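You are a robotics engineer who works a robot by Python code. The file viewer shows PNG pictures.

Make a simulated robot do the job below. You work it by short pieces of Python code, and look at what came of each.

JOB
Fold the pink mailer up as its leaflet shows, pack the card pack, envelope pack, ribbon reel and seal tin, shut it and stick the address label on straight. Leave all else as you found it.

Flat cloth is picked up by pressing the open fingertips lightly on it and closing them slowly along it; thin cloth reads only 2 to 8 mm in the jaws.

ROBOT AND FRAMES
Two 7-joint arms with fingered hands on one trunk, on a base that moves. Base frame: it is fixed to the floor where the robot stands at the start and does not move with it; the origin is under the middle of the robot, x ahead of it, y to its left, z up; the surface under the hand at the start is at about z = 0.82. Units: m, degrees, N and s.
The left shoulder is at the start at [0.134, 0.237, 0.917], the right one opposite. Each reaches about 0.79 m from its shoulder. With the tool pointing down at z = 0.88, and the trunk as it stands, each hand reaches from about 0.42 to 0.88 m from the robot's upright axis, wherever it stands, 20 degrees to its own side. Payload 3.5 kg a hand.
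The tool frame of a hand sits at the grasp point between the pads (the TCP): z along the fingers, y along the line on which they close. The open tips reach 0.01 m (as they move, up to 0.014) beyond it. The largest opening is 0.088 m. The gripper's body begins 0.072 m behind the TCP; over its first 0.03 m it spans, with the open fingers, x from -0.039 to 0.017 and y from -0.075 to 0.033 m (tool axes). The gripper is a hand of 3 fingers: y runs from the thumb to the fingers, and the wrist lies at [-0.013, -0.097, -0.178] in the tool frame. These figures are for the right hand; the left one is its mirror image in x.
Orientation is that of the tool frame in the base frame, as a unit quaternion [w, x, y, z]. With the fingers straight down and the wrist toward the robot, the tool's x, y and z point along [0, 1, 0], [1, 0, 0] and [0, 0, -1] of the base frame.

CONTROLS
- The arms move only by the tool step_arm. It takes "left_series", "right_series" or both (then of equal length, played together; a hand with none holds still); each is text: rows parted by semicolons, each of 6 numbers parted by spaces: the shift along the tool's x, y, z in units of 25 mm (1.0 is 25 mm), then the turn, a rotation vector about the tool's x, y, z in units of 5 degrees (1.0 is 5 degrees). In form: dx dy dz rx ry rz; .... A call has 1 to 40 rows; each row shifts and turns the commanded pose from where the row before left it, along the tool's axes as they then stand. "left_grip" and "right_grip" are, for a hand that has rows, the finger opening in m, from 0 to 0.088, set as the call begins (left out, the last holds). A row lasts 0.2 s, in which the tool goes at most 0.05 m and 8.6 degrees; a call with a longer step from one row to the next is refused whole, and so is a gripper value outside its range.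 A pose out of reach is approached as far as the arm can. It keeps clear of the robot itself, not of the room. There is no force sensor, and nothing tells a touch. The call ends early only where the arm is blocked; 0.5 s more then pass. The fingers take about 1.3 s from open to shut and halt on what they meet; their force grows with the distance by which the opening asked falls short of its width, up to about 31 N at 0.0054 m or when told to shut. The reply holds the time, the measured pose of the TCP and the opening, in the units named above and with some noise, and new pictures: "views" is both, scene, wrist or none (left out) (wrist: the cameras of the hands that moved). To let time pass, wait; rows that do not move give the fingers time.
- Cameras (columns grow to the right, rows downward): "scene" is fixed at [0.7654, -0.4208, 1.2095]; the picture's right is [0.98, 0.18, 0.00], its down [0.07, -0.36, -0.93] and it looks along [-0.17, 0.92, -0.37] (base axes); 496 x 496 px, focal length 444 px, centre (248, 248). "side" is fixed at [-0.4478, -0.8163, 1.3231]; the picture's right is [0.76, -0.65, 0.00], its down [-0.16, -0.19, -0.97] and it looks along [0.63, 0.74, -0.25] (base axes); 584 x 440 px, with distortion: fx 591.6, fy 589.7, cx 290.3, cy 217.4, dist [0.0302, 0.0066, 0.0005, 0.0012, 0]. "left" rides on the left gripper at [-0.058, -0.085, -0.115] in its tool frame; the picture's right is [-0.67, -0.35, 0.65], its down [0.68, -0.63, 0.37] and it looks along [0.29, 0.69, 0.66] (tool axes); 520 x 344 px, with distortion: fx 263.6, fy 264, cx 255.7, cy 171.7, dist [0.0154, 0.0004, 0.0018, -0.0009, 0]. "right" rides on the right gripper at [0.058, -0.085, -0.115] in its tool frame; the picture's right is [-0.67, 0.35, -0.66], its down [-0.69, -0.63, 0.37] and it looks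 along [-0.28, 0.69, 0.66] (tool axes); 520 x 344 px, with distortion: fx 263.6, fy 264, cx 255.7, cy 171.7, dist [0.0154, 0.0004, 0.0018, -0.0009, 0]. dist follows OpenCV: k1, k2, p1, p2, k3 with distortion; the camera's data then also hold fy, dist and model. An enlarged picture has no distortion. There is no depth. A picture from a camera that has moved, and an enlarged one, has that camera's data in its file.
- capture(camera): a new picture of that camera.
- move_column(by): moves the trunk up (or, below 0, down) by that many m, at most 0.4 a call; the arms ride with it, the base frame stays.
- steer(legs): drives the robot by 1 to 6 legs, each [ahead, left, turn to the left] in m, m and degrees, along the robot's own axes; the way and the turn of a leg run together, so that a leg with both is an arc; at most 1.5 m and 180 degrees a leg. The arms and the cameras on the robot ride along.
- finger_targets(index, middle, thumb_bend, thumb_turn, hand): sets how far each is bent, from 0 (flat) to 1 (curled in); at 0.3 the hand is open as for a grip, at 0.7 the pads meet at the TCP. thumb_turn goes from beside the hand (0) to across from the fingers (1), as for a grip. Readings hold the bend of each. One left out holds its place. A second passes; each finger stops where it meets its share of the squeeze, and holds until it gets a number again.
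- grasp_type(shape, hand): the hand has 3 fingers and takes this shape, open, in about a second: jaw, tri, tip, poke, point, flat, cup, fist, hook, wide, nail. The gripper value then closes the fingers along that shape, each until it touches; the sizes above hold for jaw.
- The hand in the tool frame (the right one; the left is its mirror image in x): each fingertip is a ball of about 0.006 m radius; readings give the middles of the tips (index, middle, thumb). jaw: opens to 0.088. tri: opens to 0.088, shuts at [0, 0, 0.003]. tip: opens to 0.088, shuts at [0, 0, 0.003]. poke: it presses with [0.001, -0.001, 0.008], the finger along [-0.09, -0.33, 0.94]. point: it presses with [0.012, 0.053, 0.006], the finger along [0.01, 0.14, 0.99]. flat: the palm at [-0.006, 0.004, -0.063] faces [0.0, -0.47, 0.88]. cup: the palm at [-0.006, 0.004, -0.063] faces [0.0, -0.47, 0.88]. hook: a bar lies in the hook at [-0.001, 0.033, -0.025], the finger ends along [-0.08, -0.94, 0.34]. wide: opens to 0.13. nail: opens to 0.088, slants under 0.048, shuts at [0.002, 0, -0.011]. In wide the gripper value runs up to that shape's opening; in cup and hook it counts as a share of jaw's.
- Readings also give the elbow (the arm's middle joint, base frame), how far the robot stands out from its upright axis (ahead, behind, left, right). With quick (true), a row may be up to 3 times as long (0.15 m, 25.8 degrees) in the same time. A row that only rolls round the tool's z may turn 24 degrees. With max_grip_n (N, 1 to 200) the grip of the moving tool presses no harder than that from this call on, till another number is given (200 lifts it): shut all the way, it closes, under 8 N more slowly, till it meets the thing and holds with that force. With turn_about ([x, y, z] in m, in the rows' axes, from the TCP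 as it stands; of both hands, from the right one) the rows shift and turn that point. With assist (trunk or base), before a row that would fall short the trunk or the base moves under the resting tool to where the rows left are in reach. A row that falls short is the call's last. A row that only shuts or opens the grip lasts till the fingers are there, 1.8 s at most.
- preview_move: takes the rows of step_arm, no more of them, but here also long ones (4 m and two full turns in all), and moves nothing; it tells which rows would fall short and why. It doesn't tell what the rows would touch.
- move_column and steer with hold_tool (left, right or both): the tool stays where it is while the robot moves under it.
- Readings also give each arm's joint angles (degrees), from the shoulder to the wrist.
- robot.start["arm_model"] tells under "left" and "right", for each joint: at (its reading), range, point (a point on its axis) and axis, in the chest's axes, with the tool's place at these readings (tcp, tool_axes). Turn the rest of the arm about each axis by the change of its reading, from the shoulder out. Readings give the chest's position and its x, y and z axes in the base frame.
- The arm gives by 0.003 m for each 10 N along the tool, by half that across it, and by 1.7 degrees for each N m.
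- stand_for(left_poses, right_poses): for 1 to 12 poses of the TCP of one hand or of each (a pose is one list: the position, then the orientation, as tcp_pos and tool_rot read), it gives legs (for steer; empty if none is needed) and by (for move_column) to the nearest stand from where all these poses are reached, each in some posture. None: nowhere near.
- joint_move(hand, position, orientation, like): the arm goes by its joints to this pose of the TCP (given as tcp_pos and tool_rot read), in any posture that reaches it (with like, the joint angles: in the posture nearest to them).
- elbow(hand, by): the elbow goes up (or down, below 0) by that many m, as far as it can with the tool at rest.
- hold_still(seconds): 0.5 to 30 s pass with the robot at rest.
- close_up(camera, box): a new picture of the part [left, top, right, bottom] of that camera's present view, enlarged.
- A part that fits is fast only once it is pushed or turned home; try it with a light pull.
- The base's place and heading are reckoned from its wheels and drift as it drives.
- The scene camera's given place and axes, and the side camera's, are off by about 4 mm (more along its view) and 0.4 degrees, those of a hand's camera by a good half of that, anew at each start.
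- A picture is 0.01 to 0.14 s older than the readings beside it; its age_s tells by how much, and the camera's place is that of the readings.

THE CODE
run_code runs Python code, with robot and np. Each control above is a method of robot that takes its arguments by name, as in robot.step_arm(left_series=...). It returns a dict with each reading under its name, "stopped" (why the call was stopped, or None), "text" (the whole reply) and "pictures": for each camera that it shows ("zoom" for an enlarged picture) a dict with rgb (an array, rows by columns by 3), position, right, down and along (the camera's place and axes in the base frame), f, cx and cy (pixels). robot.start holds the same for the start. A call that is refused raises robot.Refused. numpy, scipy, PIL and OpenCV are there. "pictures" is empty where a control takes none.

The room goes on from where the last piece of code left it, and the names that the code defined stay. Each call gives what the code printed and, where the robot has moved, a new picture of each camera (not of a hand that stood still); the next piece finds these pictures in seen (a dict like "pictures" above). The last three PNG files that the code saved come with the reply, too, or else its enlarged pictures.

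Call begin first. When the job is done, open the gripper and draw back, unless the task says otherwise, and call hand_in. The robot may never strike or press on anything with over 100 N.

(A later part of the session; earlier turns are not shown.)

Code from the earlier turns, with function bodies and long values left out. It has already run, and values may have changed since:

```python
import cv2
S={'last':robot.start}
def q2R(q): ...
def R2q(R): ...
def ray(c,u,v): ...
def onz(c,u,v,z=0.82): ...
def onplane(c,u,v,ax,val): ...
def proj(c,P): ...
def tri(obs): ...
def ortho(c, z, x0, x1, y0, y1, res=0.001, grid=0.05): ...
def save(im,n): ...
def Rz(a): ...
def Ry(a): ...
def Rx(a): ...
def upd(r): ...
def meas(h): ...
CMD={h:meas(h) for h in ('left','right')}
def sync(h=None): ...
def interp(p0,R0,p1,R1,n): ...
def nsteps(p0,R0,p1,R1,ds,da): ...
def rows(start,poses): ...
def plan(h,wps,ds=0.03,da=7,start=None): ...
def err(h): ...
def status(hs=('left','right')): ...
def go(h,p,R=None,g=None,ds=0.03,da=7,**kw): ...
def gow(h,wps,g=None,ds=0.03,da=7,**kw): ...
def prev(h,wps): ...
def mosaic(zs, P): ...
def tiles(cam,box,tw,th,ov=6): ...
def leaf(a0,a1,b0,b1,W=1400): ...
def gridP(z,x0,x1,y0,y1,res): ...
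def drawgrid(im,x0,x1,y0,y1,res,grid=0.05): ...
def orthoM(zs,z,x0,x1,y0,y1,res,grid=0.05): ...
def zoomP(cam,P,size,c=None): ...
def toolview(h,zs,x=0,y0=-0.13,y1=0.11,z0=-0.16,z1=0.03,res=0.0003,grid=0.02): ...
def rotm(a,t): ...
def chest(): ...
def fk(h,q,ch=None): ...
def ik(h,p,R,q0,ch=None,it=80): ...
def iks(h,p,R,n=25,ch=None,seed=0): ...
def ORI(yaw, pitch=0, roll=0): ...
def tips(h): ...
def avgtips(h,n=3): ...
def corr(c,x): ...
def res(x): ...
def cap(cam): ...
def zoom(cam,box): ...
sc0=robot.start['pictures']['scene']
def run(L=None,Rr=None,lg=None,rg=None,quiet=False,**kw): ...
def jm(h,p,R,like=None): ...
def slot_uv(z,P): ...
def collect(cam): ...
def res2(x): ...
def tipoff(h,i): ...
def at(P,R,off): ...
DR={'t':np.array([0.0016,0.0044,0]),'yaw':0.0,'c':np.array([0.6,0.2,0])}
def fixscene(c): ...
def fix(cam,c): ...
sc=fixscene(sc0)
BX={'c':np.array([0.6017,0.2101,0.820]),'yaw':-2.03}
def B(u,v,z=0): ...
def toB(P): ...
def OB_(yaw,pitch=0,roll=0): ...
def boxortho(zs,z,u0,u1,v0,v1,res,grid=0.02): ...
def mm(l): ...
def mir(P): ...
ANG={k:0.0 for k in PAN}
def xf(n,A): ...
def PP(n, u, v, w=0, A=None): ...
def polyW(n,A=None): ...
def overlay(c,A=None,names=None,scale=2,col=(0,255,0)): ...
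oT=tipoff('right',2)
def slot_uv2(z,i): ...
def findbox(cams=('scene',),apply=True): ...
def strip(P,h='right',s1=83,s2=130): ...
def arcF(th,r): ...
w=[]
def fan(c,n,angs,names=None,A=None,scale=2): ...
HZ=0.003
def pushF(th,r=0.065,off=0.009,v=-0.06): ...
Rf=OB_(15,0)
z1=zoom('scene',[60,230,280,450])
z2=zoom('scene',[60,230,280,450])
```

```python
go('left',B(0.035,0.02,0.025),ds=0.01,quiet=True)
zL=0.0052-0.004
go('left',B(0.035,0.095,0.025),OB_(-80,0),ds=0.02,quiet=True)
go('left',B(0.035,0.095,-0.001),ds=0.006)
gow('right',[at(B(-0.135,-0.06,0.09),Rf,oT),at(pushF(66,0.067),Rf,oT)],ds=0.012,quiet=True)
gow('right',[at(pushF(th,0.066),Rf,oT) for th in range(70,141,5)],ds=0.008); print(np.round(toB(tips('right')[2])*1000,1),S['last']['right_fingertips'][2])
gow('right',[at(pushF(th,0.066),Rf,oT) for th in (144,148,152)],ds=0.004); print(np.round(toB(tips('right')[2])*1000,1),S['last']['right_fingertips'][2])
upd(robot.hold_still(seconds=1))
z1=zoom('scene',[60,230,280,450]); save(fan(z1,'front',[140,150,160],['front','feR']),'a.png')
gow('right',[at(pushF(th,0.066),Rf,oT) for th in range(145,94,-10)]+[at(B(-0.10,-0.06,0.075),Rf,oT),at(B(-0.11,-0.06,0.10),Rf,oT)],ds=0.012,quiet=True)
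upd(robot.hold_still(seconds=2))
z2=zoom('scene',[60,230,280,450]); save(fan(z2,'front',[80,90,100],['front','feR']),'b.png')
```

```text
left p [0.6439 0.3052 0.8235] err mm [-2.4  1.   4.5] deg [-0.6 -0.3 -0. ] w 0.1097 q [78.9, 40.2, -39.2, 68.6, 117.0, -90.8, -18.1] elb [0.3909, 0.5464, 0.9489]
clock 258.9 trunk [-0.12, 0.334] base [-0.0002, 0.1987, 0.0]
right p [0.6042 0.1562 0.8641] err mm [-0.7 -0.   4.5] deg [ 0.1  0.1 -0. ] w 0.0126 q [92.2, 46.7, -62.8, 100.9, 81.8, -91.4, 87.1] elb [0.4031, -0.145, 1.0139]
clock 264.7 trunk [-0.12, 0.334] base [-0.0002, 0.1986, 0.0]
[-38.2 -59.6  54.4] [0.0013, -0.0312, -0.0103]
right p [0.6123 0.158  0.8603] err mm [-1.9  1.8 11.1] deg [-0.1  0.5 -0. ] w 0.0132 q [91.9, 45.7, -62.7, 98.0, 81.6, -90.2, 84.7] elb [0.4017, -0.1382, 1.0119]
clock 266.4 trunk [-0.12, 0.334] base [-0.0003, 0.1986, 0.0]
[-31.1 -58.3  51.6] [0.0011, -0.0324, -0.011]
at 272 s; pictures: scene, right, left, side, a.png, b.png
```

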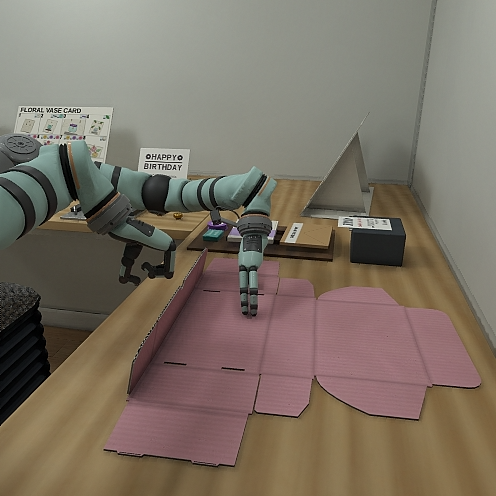

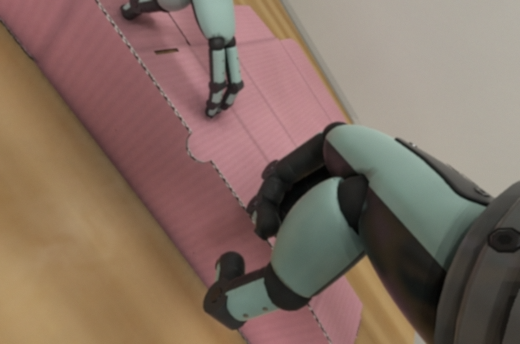

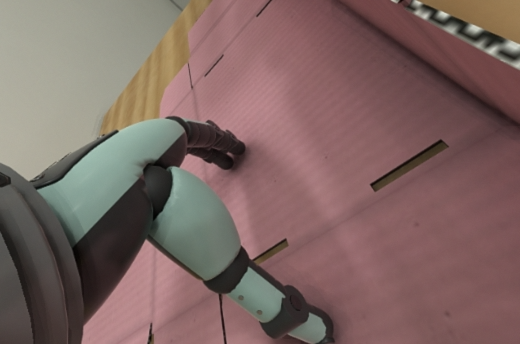

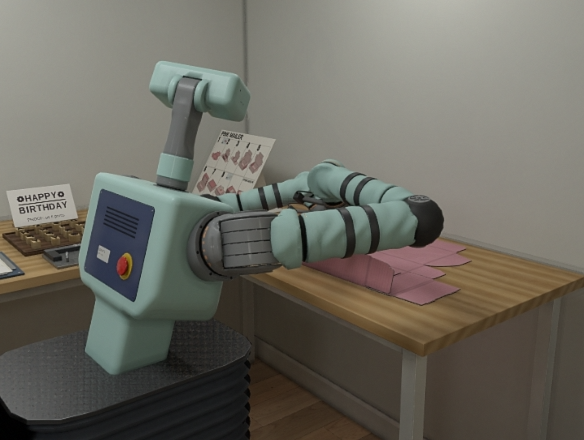

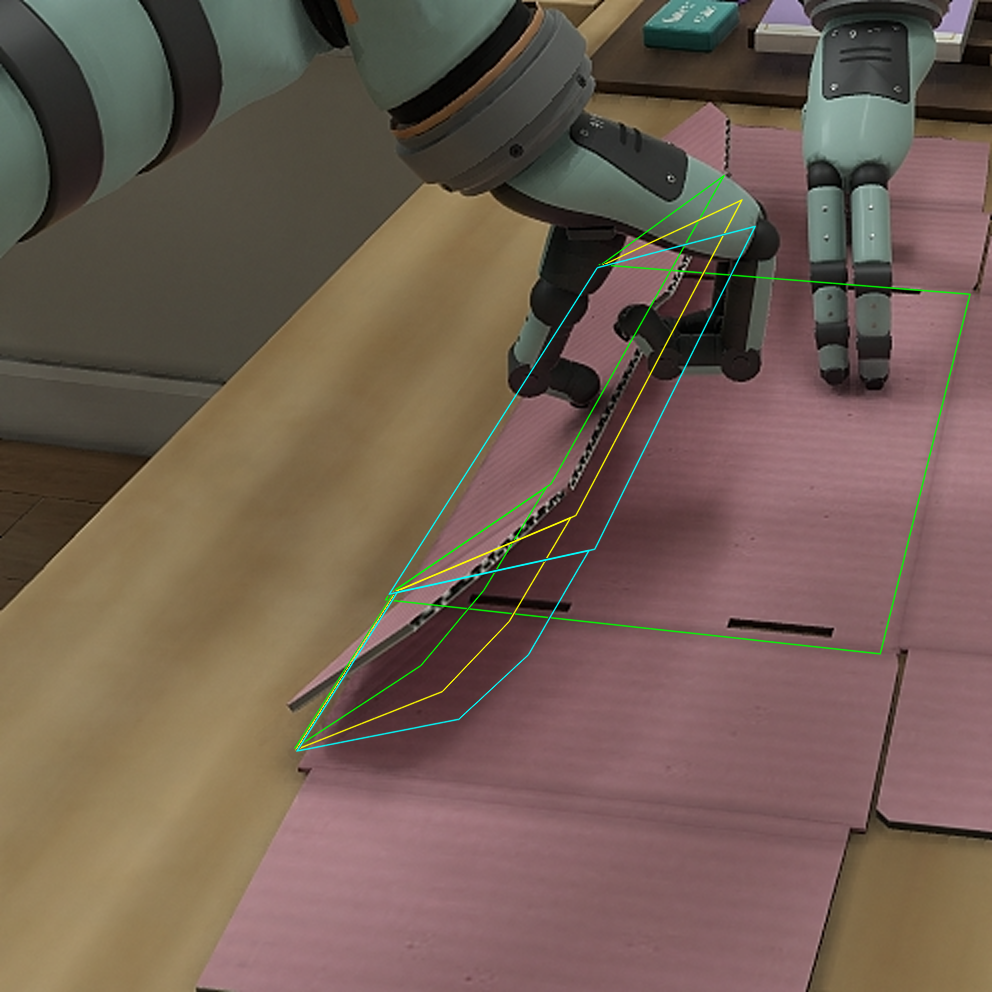

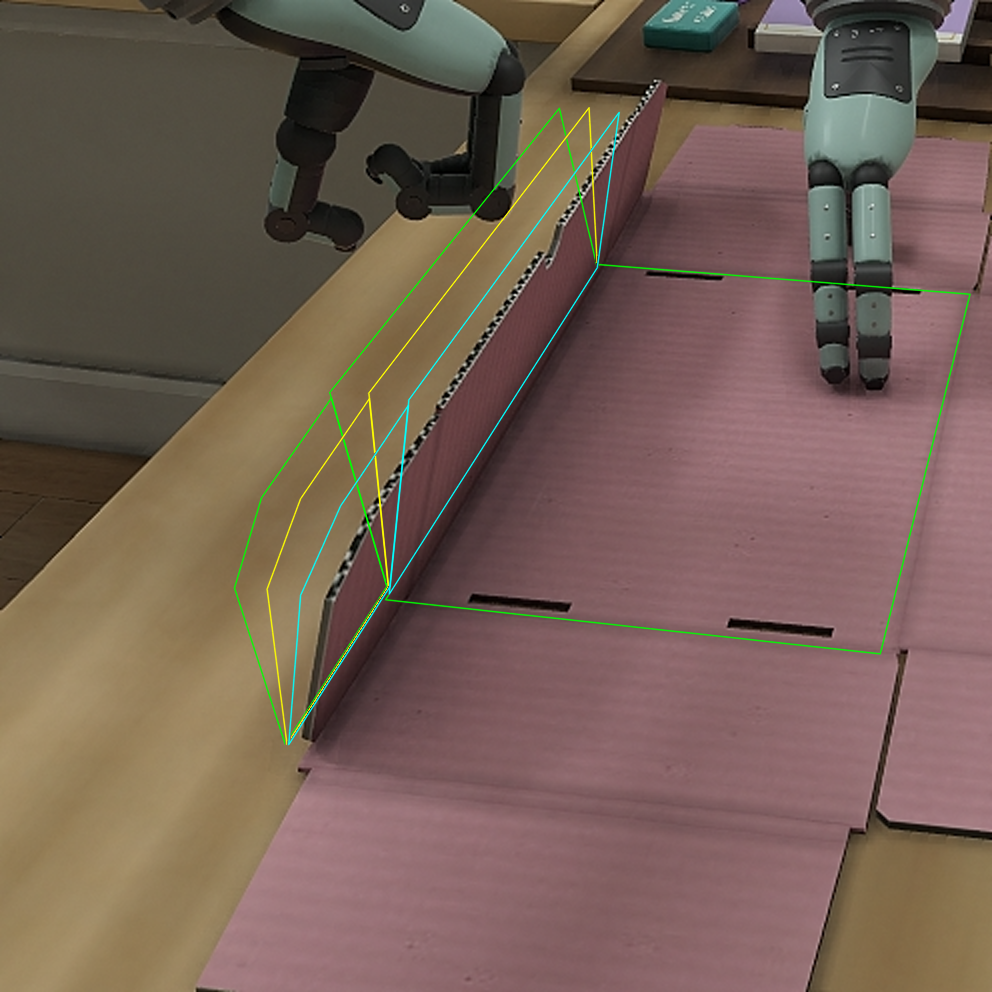

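```python
findbox(('scene',))
upd(robot.hold_still(seconds=10))
z1=zoom('scene',[60,230,280,450]); a=fan(z1,'front',[100,105,110],['front','feR'],scale=1)
gow('right',[at(B(-0.022,-0.06,0.10),Rf,oT),at(B(-0.022,-0.06,0.062),Rf,oT)],ds=0.015,quiet=True)
gow('right',[at(B(-0.066,-0.06,0.062),Rf,oT)],ds=0.008)
z1=zoom('scene',[60,230,280,450]); b=fan(z1,'front',[70,80,90],['front','feR'],scale=1)
gow('right',[at(B(-0.025,-0.06,0.062),Rf,oT),at(B(-0.025,-0.06,0.11),Rf,oT)],ds=0.012,quiet=True)
upd(robot.hold_still(seconds=2))
z2=zoom('scene',[60,230,280,450]); save(np.hstack([a,b]),'a.png'); save(fan(z2,'front',[80,90,100],['front','feR']),'b.png')
```

```text
scene 1 [ 1.3 -1.3]; scene 2 [5.8 0.1]; scene 3 [ 5.5 -1.5]; 
box [0.6152 0.2084] 1.32
right p [0.58   0.1531 0.8731] err mm [ 1.2 -1.1  2.3] deg [-0.1 -0.1 -0. ] w 0.011 q [92.1, 48.8, -61.6, 107.6, 83.9, -95.8, 92.4] elb [0.3963, -0.1557, 1.0187]
clock 286.1 trunk [-0.12, 0.334] base [-0.0002, 0.1986, 0.0]
at 290 s; pictures: scene, right, side, a.png, b.png
```

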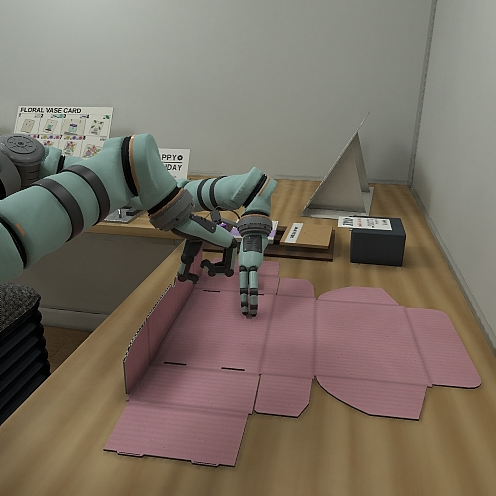

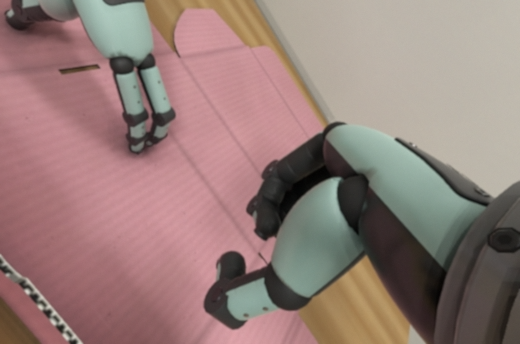

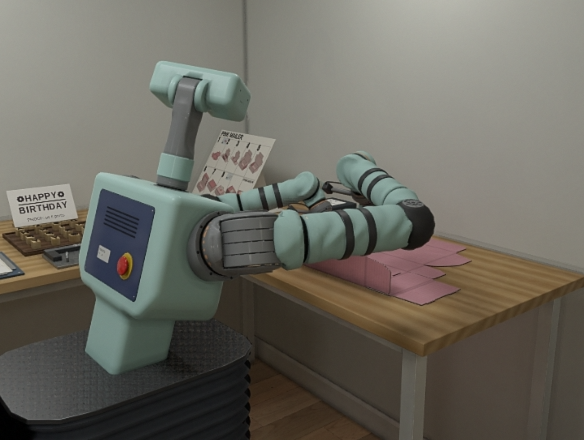

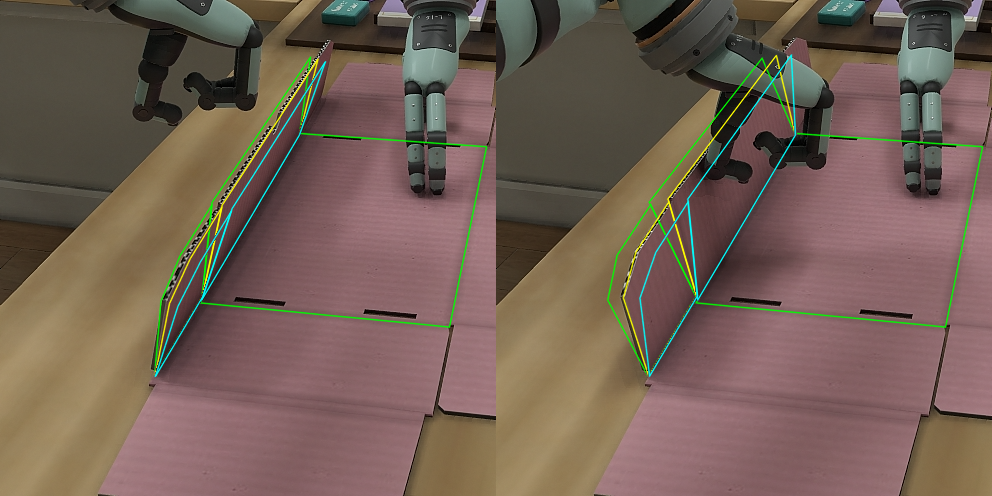

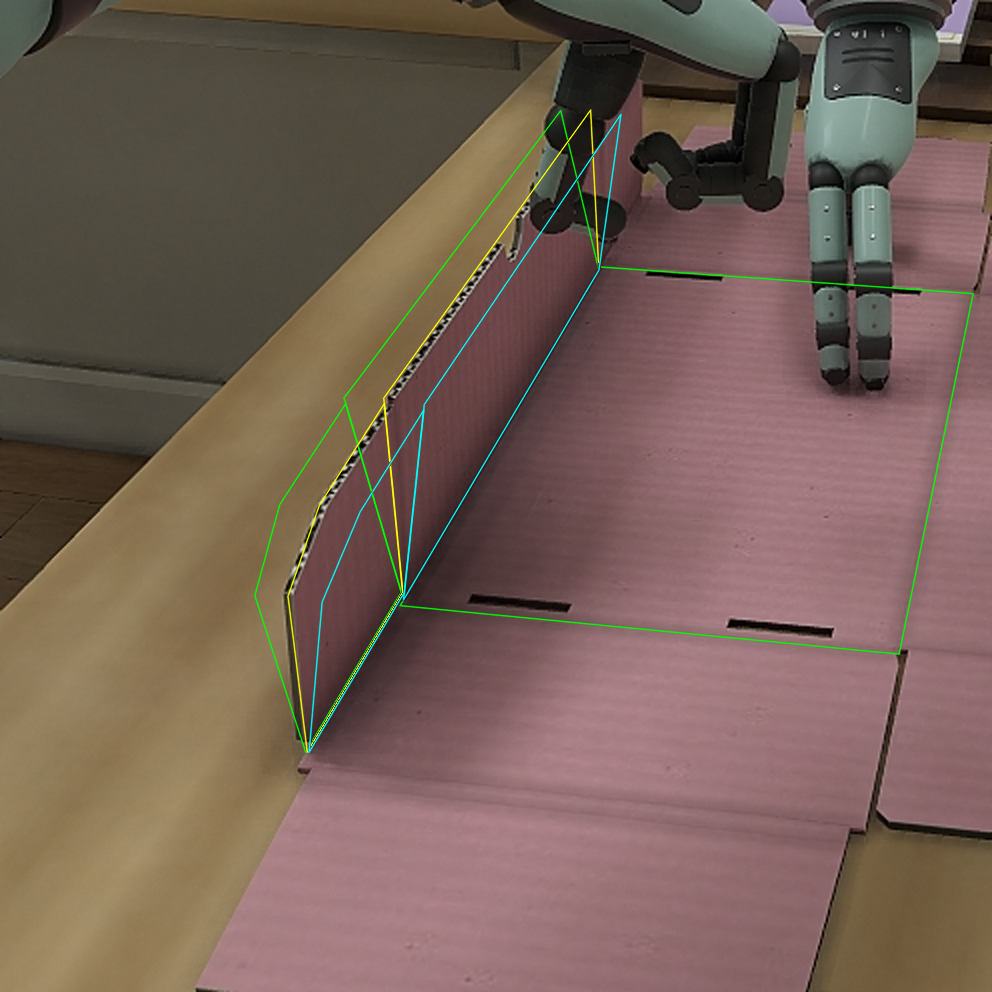

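```python
ANG['front']=92
go('right',[0.56,-0.02,1.0],ORI(50),quiet=True)
go('left',B(0.035,0.095,0.025),ds=0.01,quiet=True)
go('left',B(0.025,0.0,0.025),OB_(-70,0),ds=0.02,quiet=True)
go('left',B(0.025,0.0,-0.001),ds=0.006)
p,R=CMD['left']
go('left',p+np.array([-0.04,-0.03,0]),Rz(-1.3)@R,ds=0.005)
go('left',CMD['left'][0]+[0,0,0.04],ds=0.01,quiet=True)
go('left',[0.56,0.36,1.02],ORI(-50),quiet=True)
BX['c']=BX['c']+[-0.04,-0.03,0]; BX['yaw']=0.0
findbox(('scene',)); findbox(('left','right'),apply=False)
```

```text
left p [0.6388 0.2089 0.8242] err mm [-1.4 -0.1  5.2] deg [-0.6 -0.4 -0. ] w 0.1098 q [82.9, 32.4, -45.5, 72.1, 101.5, -80.2, 1.4] elb [0.4042, 0.4996, 0.9485]
clock 297.5 trunk [-0.12, 0.334] base [-0.0002, 0.1987, 0.0]
left p [0.5997 0.1806 0.8247] err mm [-0.5  1.6  5.7] deg [-1.  -0.4  0.1] w 0.1095 q [81.8, 32.5, -47.6, 81.8, 98.1, -79.3, 9.8] elb [0.4034, 0.4985, 0.9445]
clock 300.0 trunk [-0.12, 0.334] base [-0.0002, 0.1987, 0.0]
too few
too few
at 304 s; pictures: scene, right, left, side, 469_zoom.png, 470_zoom.png, 471_zoom.png
```

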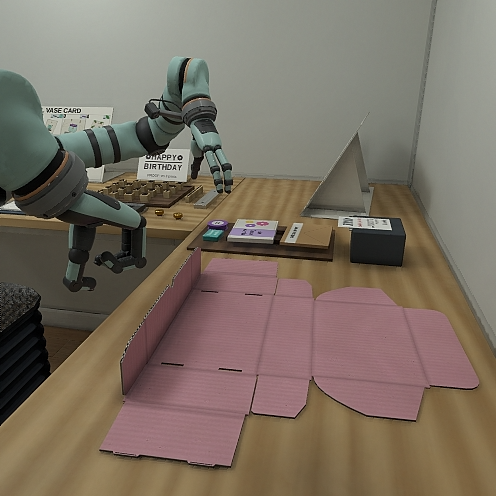

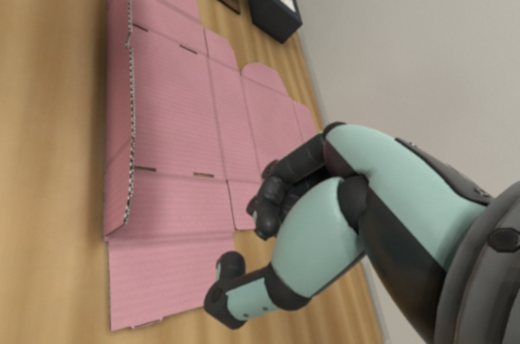

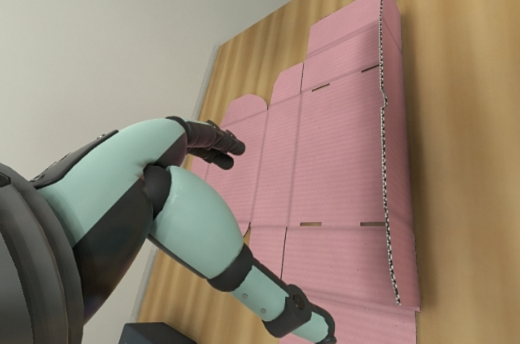

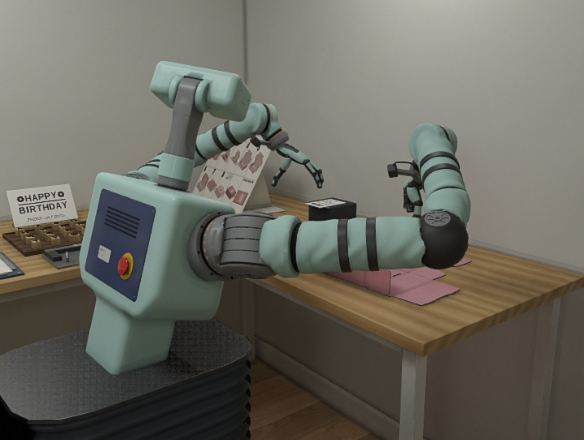

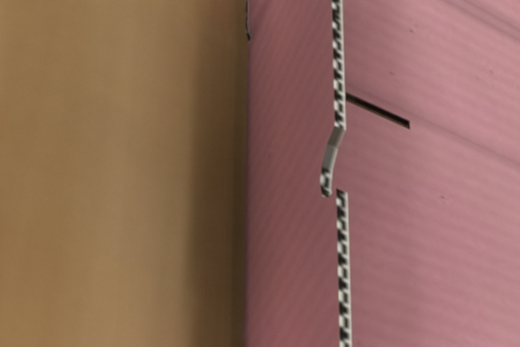

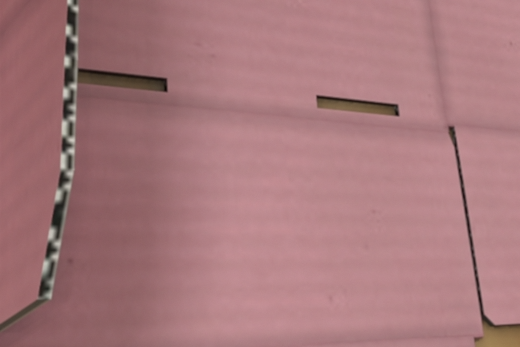

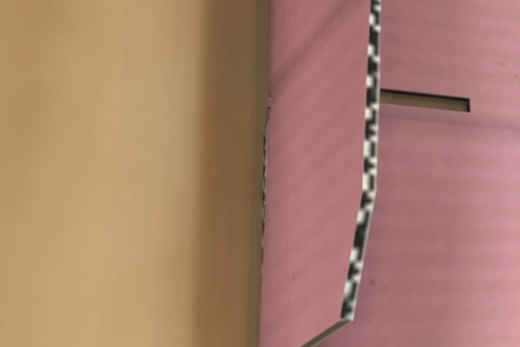

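```python
BX['c']=np.array([0.612,0.206,0.82]); BX['yaw']=1.0
findbox(('scene',))
upd(robot.grasp_type(shape='jaw',hand='left'))
go('left',B(-0.079,0.04,0.13),OB_(0),g=0.04)
go('left',B(-0.079,0.04,0.055),ds=0.015)
run(L=[CMD['left']],lg=0.0,max_grip_n=8)
print(S['last']['left_fingertips'])
p,R=CMD['left']
go('left',p+np.array([-0.015,-0.035,0]),Rz(-BX['yaw'])@R,ds=0.005)
run(L=[CMD['left']],lg=0.04)
go('left',CMD['left'][0]+[0,0,0.08],ds=0.015,quiet=True)
go('left',[0.56,0.36,1.02],ORI(-50),quiet=True)
BX['c']=BX['c']+[-0.015,-0.035,0]; BX['yaw']=0.0
findbox(('scene',)); save(overlay(cap('scene')),'a.png')
```

```text
scene 0 [-0.3  0.5]; scene 1 [-0.8 -0. ]; scene 2 [0.6 0.2]; scene 3 [ 0.2 -0.3]; 
box [0.6119 0.2061] 1.24
left p [0.5299 0.2454 0.9488] err mm [-2.2  1.  -1.2] deg [-0.1  0.1 -0.1] w 0.0397 q [111.0, 50.8, -70.0, 114.6, 103.7, -112.1, 125.4] elb [0.3962, 0.543, 1.1096]
clock 307.1 trunk [-0.12, 0.334] base [-0.0002, 0.1986, 0.0]
left p [0.5324 0.244  0.8734] err mm [ 0.3 -0.4 -1.6] deg [-0.1  0.1 -0.2] w 0.0397 q [104.0, 48.7, -73.7, 117.3, 92.7, -108.9, 128.1] elb [0.4035, 0.5429, 1.0659]
clock 308.5 trunk [-0.115, 0.34] base [-0.0002, 0.1986, 0.0]
left p [0.5323 0.244  0.8736] err mm [ 0.2 -0.4 -1.4] deg [-0.1  0.1 -0.2] w 0.0 q [104.0, 48.7, -73.6, 117.3, 92.7, -108.9, 128.0] elb [0.4035, 0.5429, 1.0659]
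clock 310.6 trunk [-0.115, 0.34] base [-0.0002, 0.1986, 0.0]
[[-0.0043, 0.0021, 0.0032], [0.0087, 0.0028, 0.0022], [-0.0003, -0.0109, 0.0029]]
left p [0.5159 0.2103 0.8739] err mm [-1.2  0.9 -1.1] deg [0.2 0.2 0.2] w 0.0 q [107.1, 43.1, -75.5, 116.0, 94.6, -111.0, 132.8] elb [0.4128, 0.5079, 1.0706]
clock 313.3 trunk [-0.115, 0.34] base [-0.0002, 0.1986, 0.0]
left p [0.5158 0.2102 0.8741] err mm [-1.3  0.8 -0.9] deg [ 0.2  0.2 -0. ] w 0.0381 q [107.1, 43.1, -75.5, 116.0, 94.6, -111.0, 132.8] elb [0.4128, 0.5079, 1.0706]
clock 314.9 trunk [-0.115, 0.34] base [-0.0002, 0.1986, 0.0]
scene 0 [-17.5  12.8]; scene 1 [-17.4   2.9]; scene 2 [ 8.6 14. ]; scene 3 [8.9 4.2]; 
box [0.5926 0.1796] 6.57
at 319 s; pictures: scene, left, side, a.png
```

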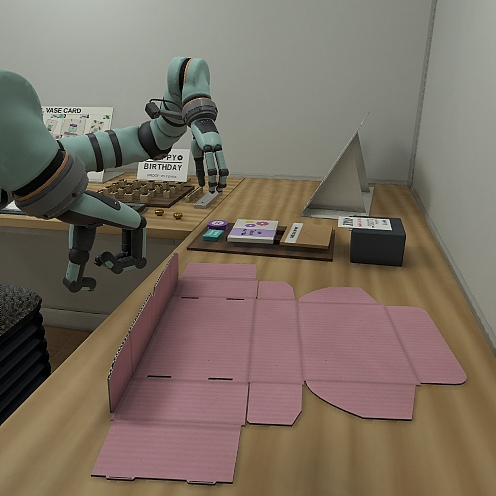

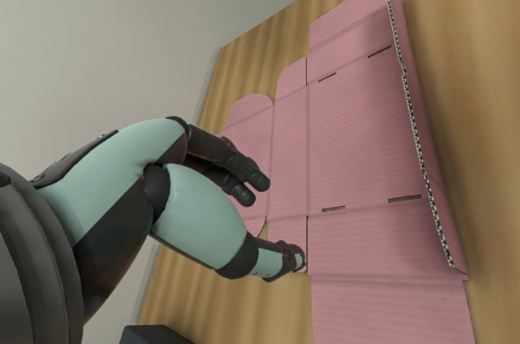

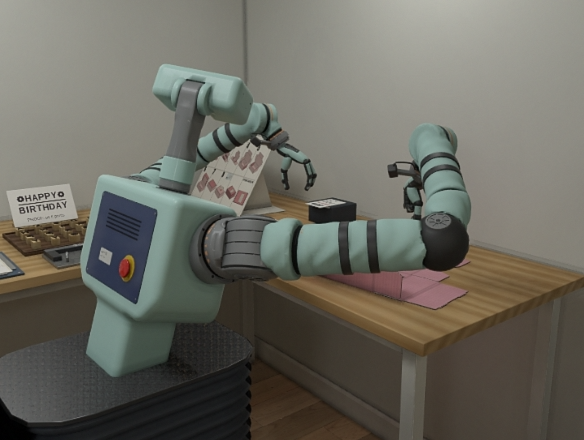

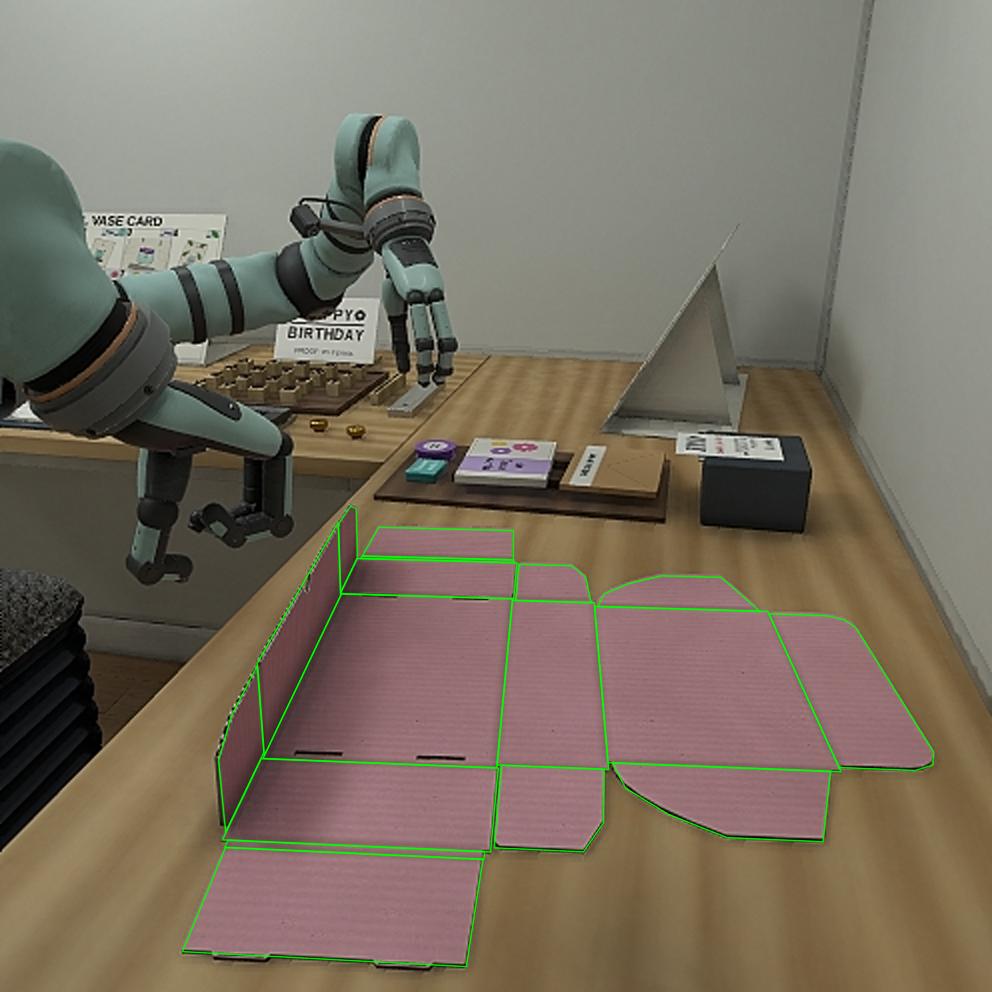

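```python
upd(robot.grasp_type(shape='jaw',hand='right'))
go('right',B(-0.079,-0.095,0.13),OB_(5),g=0.04)
go('right',B(-0.079,-0.095,0.055),ds=0.015)
run(Rr=[CMD['right']],rg=0.0,max_grip_n=8,quiet=True)
p,R=CMD['right']
go('right',p+np.array([-0.03,0.012,0]),Rz(-12)@R,ds=0.005,da=2)
run(Rr=[CMD['right']],rg=0.04,quiet=True)
go('right',CMD['right'][0]+[0,0,0.08],ds=0.015,quiet=True)
go('right',[0.54,-0.02,1.02],ORI(50),quiet=True)
c=cap('scene'); save(ortho(c,0.824,0.4,1.0,-0.15,0.5),'a.png')
```

```text
right p [0.5253 0.0766 0.9527] err mm [0.3 0.4 2.7] deg [-0.2 -0.  -0.3] w 0.0392 q [99.8, 68.5, -57.3, 123.3, 102.7, -101.9, 98.6] elb [0.3511, -0.226, 1.0817]
clock 321.7 trunk [-0.115, 0.34] base [-0.0002, 0.1986, 0.0]
right p [0.5263 0.0776 0.8778] err mm [1.3 1.4 2.8] deg [-0.2  0.1 -0.1] w 0.0399 q [89.7, 66.5, -60.3, 126.5, 88.4, -96.6, 99.8] elb [0.3528, -0.2298, 1.0385]
clock 323.7 trunk [-0.115, 0.34] base [-0.0002, 0.1986, 0.0]
right p [0.4957 0.0882 0.8776] err mm [0.7 0.  2.6] deg [0.  0.  0.1] w 0.0 q [96.7, 63.5, -67.1, 131.9, 93.6, -109.7, 125.9] elb [0.3666, -0.2101, 1.0524]
clock 327.8 trunk [-0.115, 0.34] base [-0.0002, 0.1986, 0.0]
at 333 s; pictures: scene, right, side, a.png
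```

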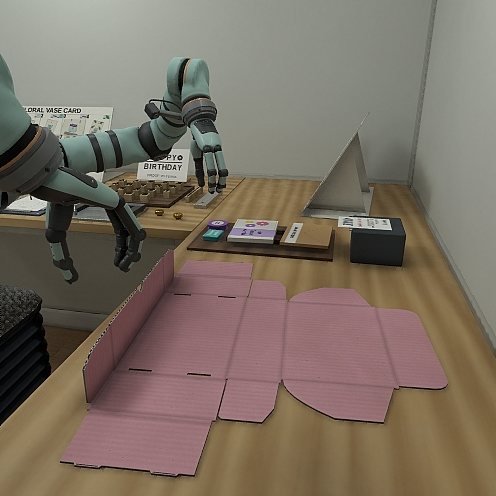

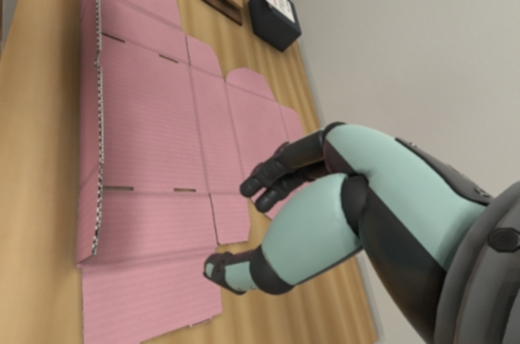

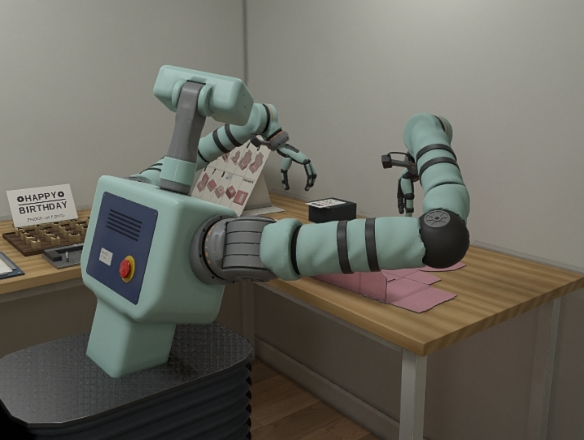

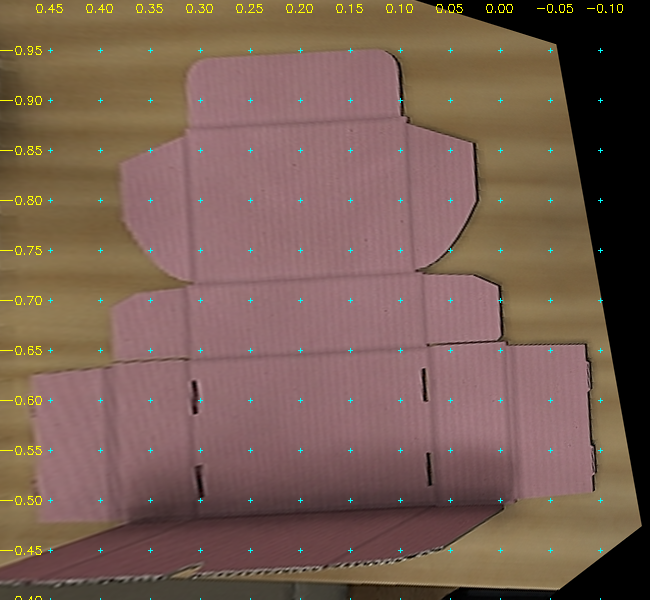

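```python
BX['c']=np.array([0.567,0.188,0.82]); BX['yaw']=3.0
findbox(('scene',))
def redrift(cams=('left','right')):
    old=(BX['c'].copy(),BX['yaw'])
    a=findbox(('scene',),apply=False); b=findbox(cams,apply=False)
    if a is None or b is None: return
    # scene (with present drift) says a, hands say b
    dy=b[1]-a[1]
    R=Rz(dy); ca=np.r_[a[0],0]; cb=np.r_[b[0],0]
    # compose: new(x)=cb+R(old(x)-ca)
    oc=DR['c']+DR['t']; DR['t']=cb+R@(oc-ca)-DR['c']; DR['yaw']+=dy
    BX['c']=np.r_[b[0],0.82]; BX['yaw']=b[1]; print('drift',DR)
    globals()['sc']=fixscene(sc0)
r=upd(robot.steer(legs=[[0.07,0,0]])); print(r['stopped'],r['text'].split('clock:')[0],r['robot x, y, heading'],r['stands out']); sync()
run(plan('left',[(B(0.05,0.17,0.17),OB_(-70))]),plan('right',[(B(0.05,-0.17,0.17),OB_(70))]))
upd(robot.hold_still(seconds=0.5)); redrift()
```

```text
scene 0 [ 1.1 -1. ]; scene 1 [ 0.9 -1.3]; scene 2 [ 1.4 -1.3]; scene 3 [ 1.1 -1.5]; 
box [0.5682 0.1868] 3.08
None  [0.0724, 0.2027, -0.0] [0.606, 0.246, 0.512, 0.551]
left p [0.6111 0.3571 0.9888] err mm [ 2.1 -2.1 -1.2] deg [ 0.  -0.1  0.1] w 0.0381 q [85.1, 66.3, -32.9, 103.1, 131.3, -98.4, 20.7] elb [0.4153, 0.6447, 1.0302]
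right p [0.6287 0.0189 0.9899] err mm [ 1.4 -0.8 -0.1] deg [ 0.1 -0.   0.2] w 0.0395 q [85.7, 67.2, -34.0, 94.8, 138.6, -101.8, 8.2] elb [0.4137, -0.2386, 1.0343]
clock 336.6 trunk [-0.115, 0.34] base [0.0722, 0.2027, -0.0]
scene 0 [0.2 0.3]; scene 2 [ 0.1 -0.1]; scene 3 [-0.2 -0.2]; 
box [0.5682 0.1868] 3.05
left 0 [ 0.2 -0.9]; left 1 [ 0.8 -0.7]; left 2 [ 0.5 -1.7]; left 3 [ 0.2 -1.4]; right 0 [0.5 1.3]; right 1 [0.2 0.8]; right 2 [0.8 1.3]; right 3 [0.2 1.1]; 
box [0.5686 0.1868] 3.09
drift {'t': array([0.002 , 0.0044, 0.    ]), 'yaw': np.float64(0.032474496240476824), 'c': array([0.6, 0.2, 0. ])}
at 337 s; pictures: scene, right, left, side, 523_zoom.png, 524_zoom.png, 525_zoom.png
```

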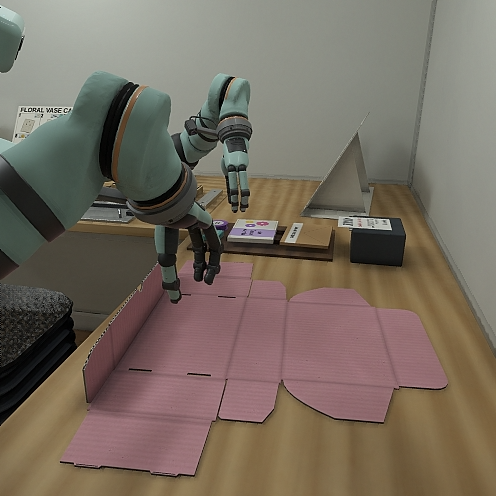

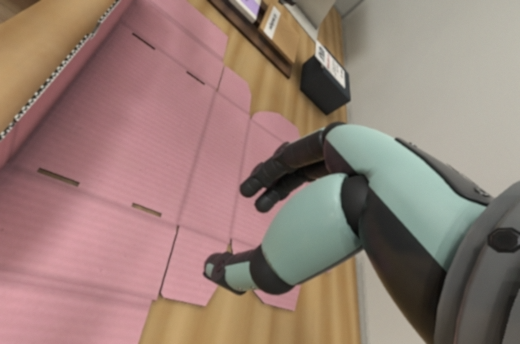

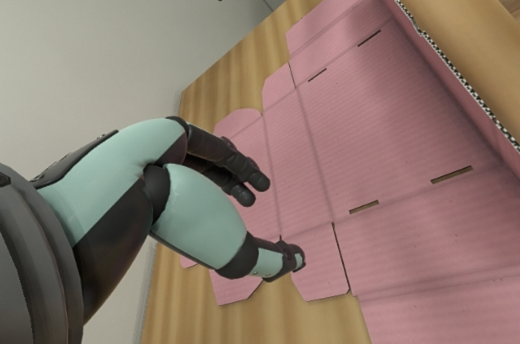

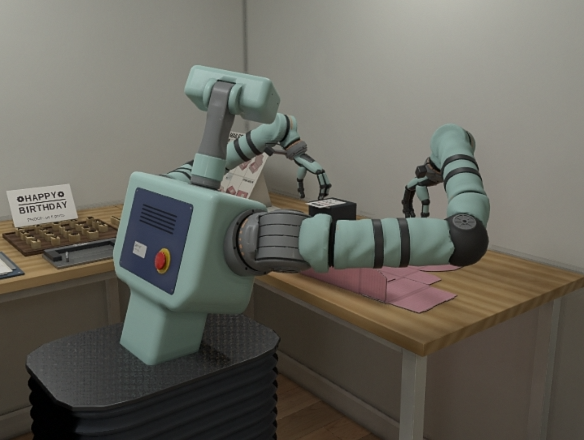

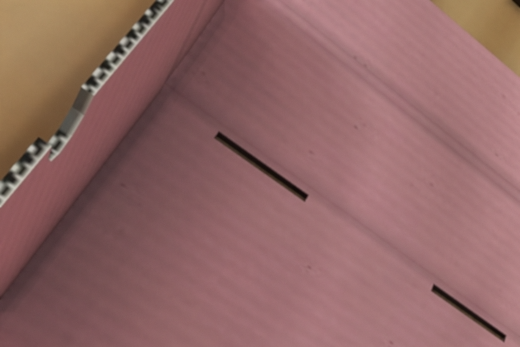

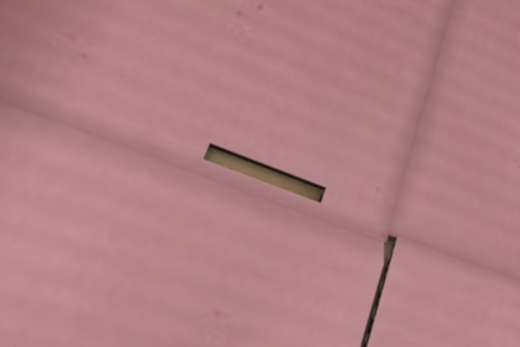

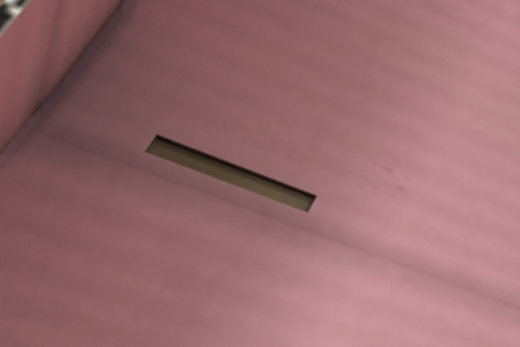

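```python
go('left',B(0.0,0.22,0.2),OB_(-60),quiet=True)
p=np.array([0.66,-0.03,1.0])
d=p+np.array([0,0,0.04])-sc['position']; d/=np.linalg.norm(d)
x=d; y=np.cross([0,0,-1.],x); y/=np.linalg.norm(y); z=np.cross(x,y)
Rs=np.stack([x,y,z],1)
go('right',p,Rs)
ims=[]
upd(robot.grasp_type(shape='flat',hand='right'))
for a in (dict(),dict(index=0,middle=0,thumb_bend=0,thumb_turn=0),dict(index=0.1,middle=0.1,thumb_bend=1,thumb_turn=0),dict(index=0.0,middle=0.0,thumb_bend=0,thumb_turn=1)):
    if a: upd(robot.finger_targets(hand='right',**a))
    upd(robot.hold_still(seconds=1))
    print(a,S['last']['right_bend'],S['last']['right_fingertips'])
    zz=[zoomP('scene',p+Rs@np.array([0,-0.02,-0.07]),320),zoomP('scene',p+Rs@np.array([0,0.03,-0.04]),180)]
    ims.append(toolview('right',zz))
save(np.vstack([np.hstack(ims[:2]),np.hstack(ims[2:])]),'a.png')
```

```text
right p [ 0.6597 -0.0296  1.0009] err mm [-0.3  0.4  0.9] deg [ 0.3 -0.1  0.1] w 0.0395 q [100.4, 72.4, -53.9, 111.3, 101.5, -112.5, 71.3] elb [0.4088, -0.2401, 1.0891]
clock 340.4 trunk [-0.115, 0.34] base [0.0722, 0.2027, -0.0]
{} [0.01, 0.0, 0.7, 0.0] [[0.0095, 0.0813, -0.0204], [-0.0092, 0.0891, -0.0157], [0.0335, 0.0471, -0.0393]]
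{'index': 0, 'middle': 0, 'thumb_bend': 0, 'thumb_turn': 0} [0.0, 0.0, 0.33, 0.1] [[0.0101, 0.0822, -0.0227], [-0.0092, 0.0891, -0.0157], [0.0818, 0.005, -0.0528]]
{'index': 0.1, 'middle': 0.1, 'thumb_bend': 1, 'thumb_turn': 0} [0.07, 0.06, 0.76, 0.22] [[0.0079, 0.0741, -0.0129], [-0.0082, 0.082, -0.0088], [0.0661, 0.0238, -0.0437]]
{'index': 0.0, 'middle': 0.0, 'thumb_bend': 0, 'thumb_turn': 1} [0.0, 0.0, 0.17, 0.33] [[0.0102, 0.0825, -0.0229], [-0.0091, 0.0886, -0.0154], [0.0702, -0.051, -0.0308]]
at 349 s; pictures: scene, right, left, side, a.png
```

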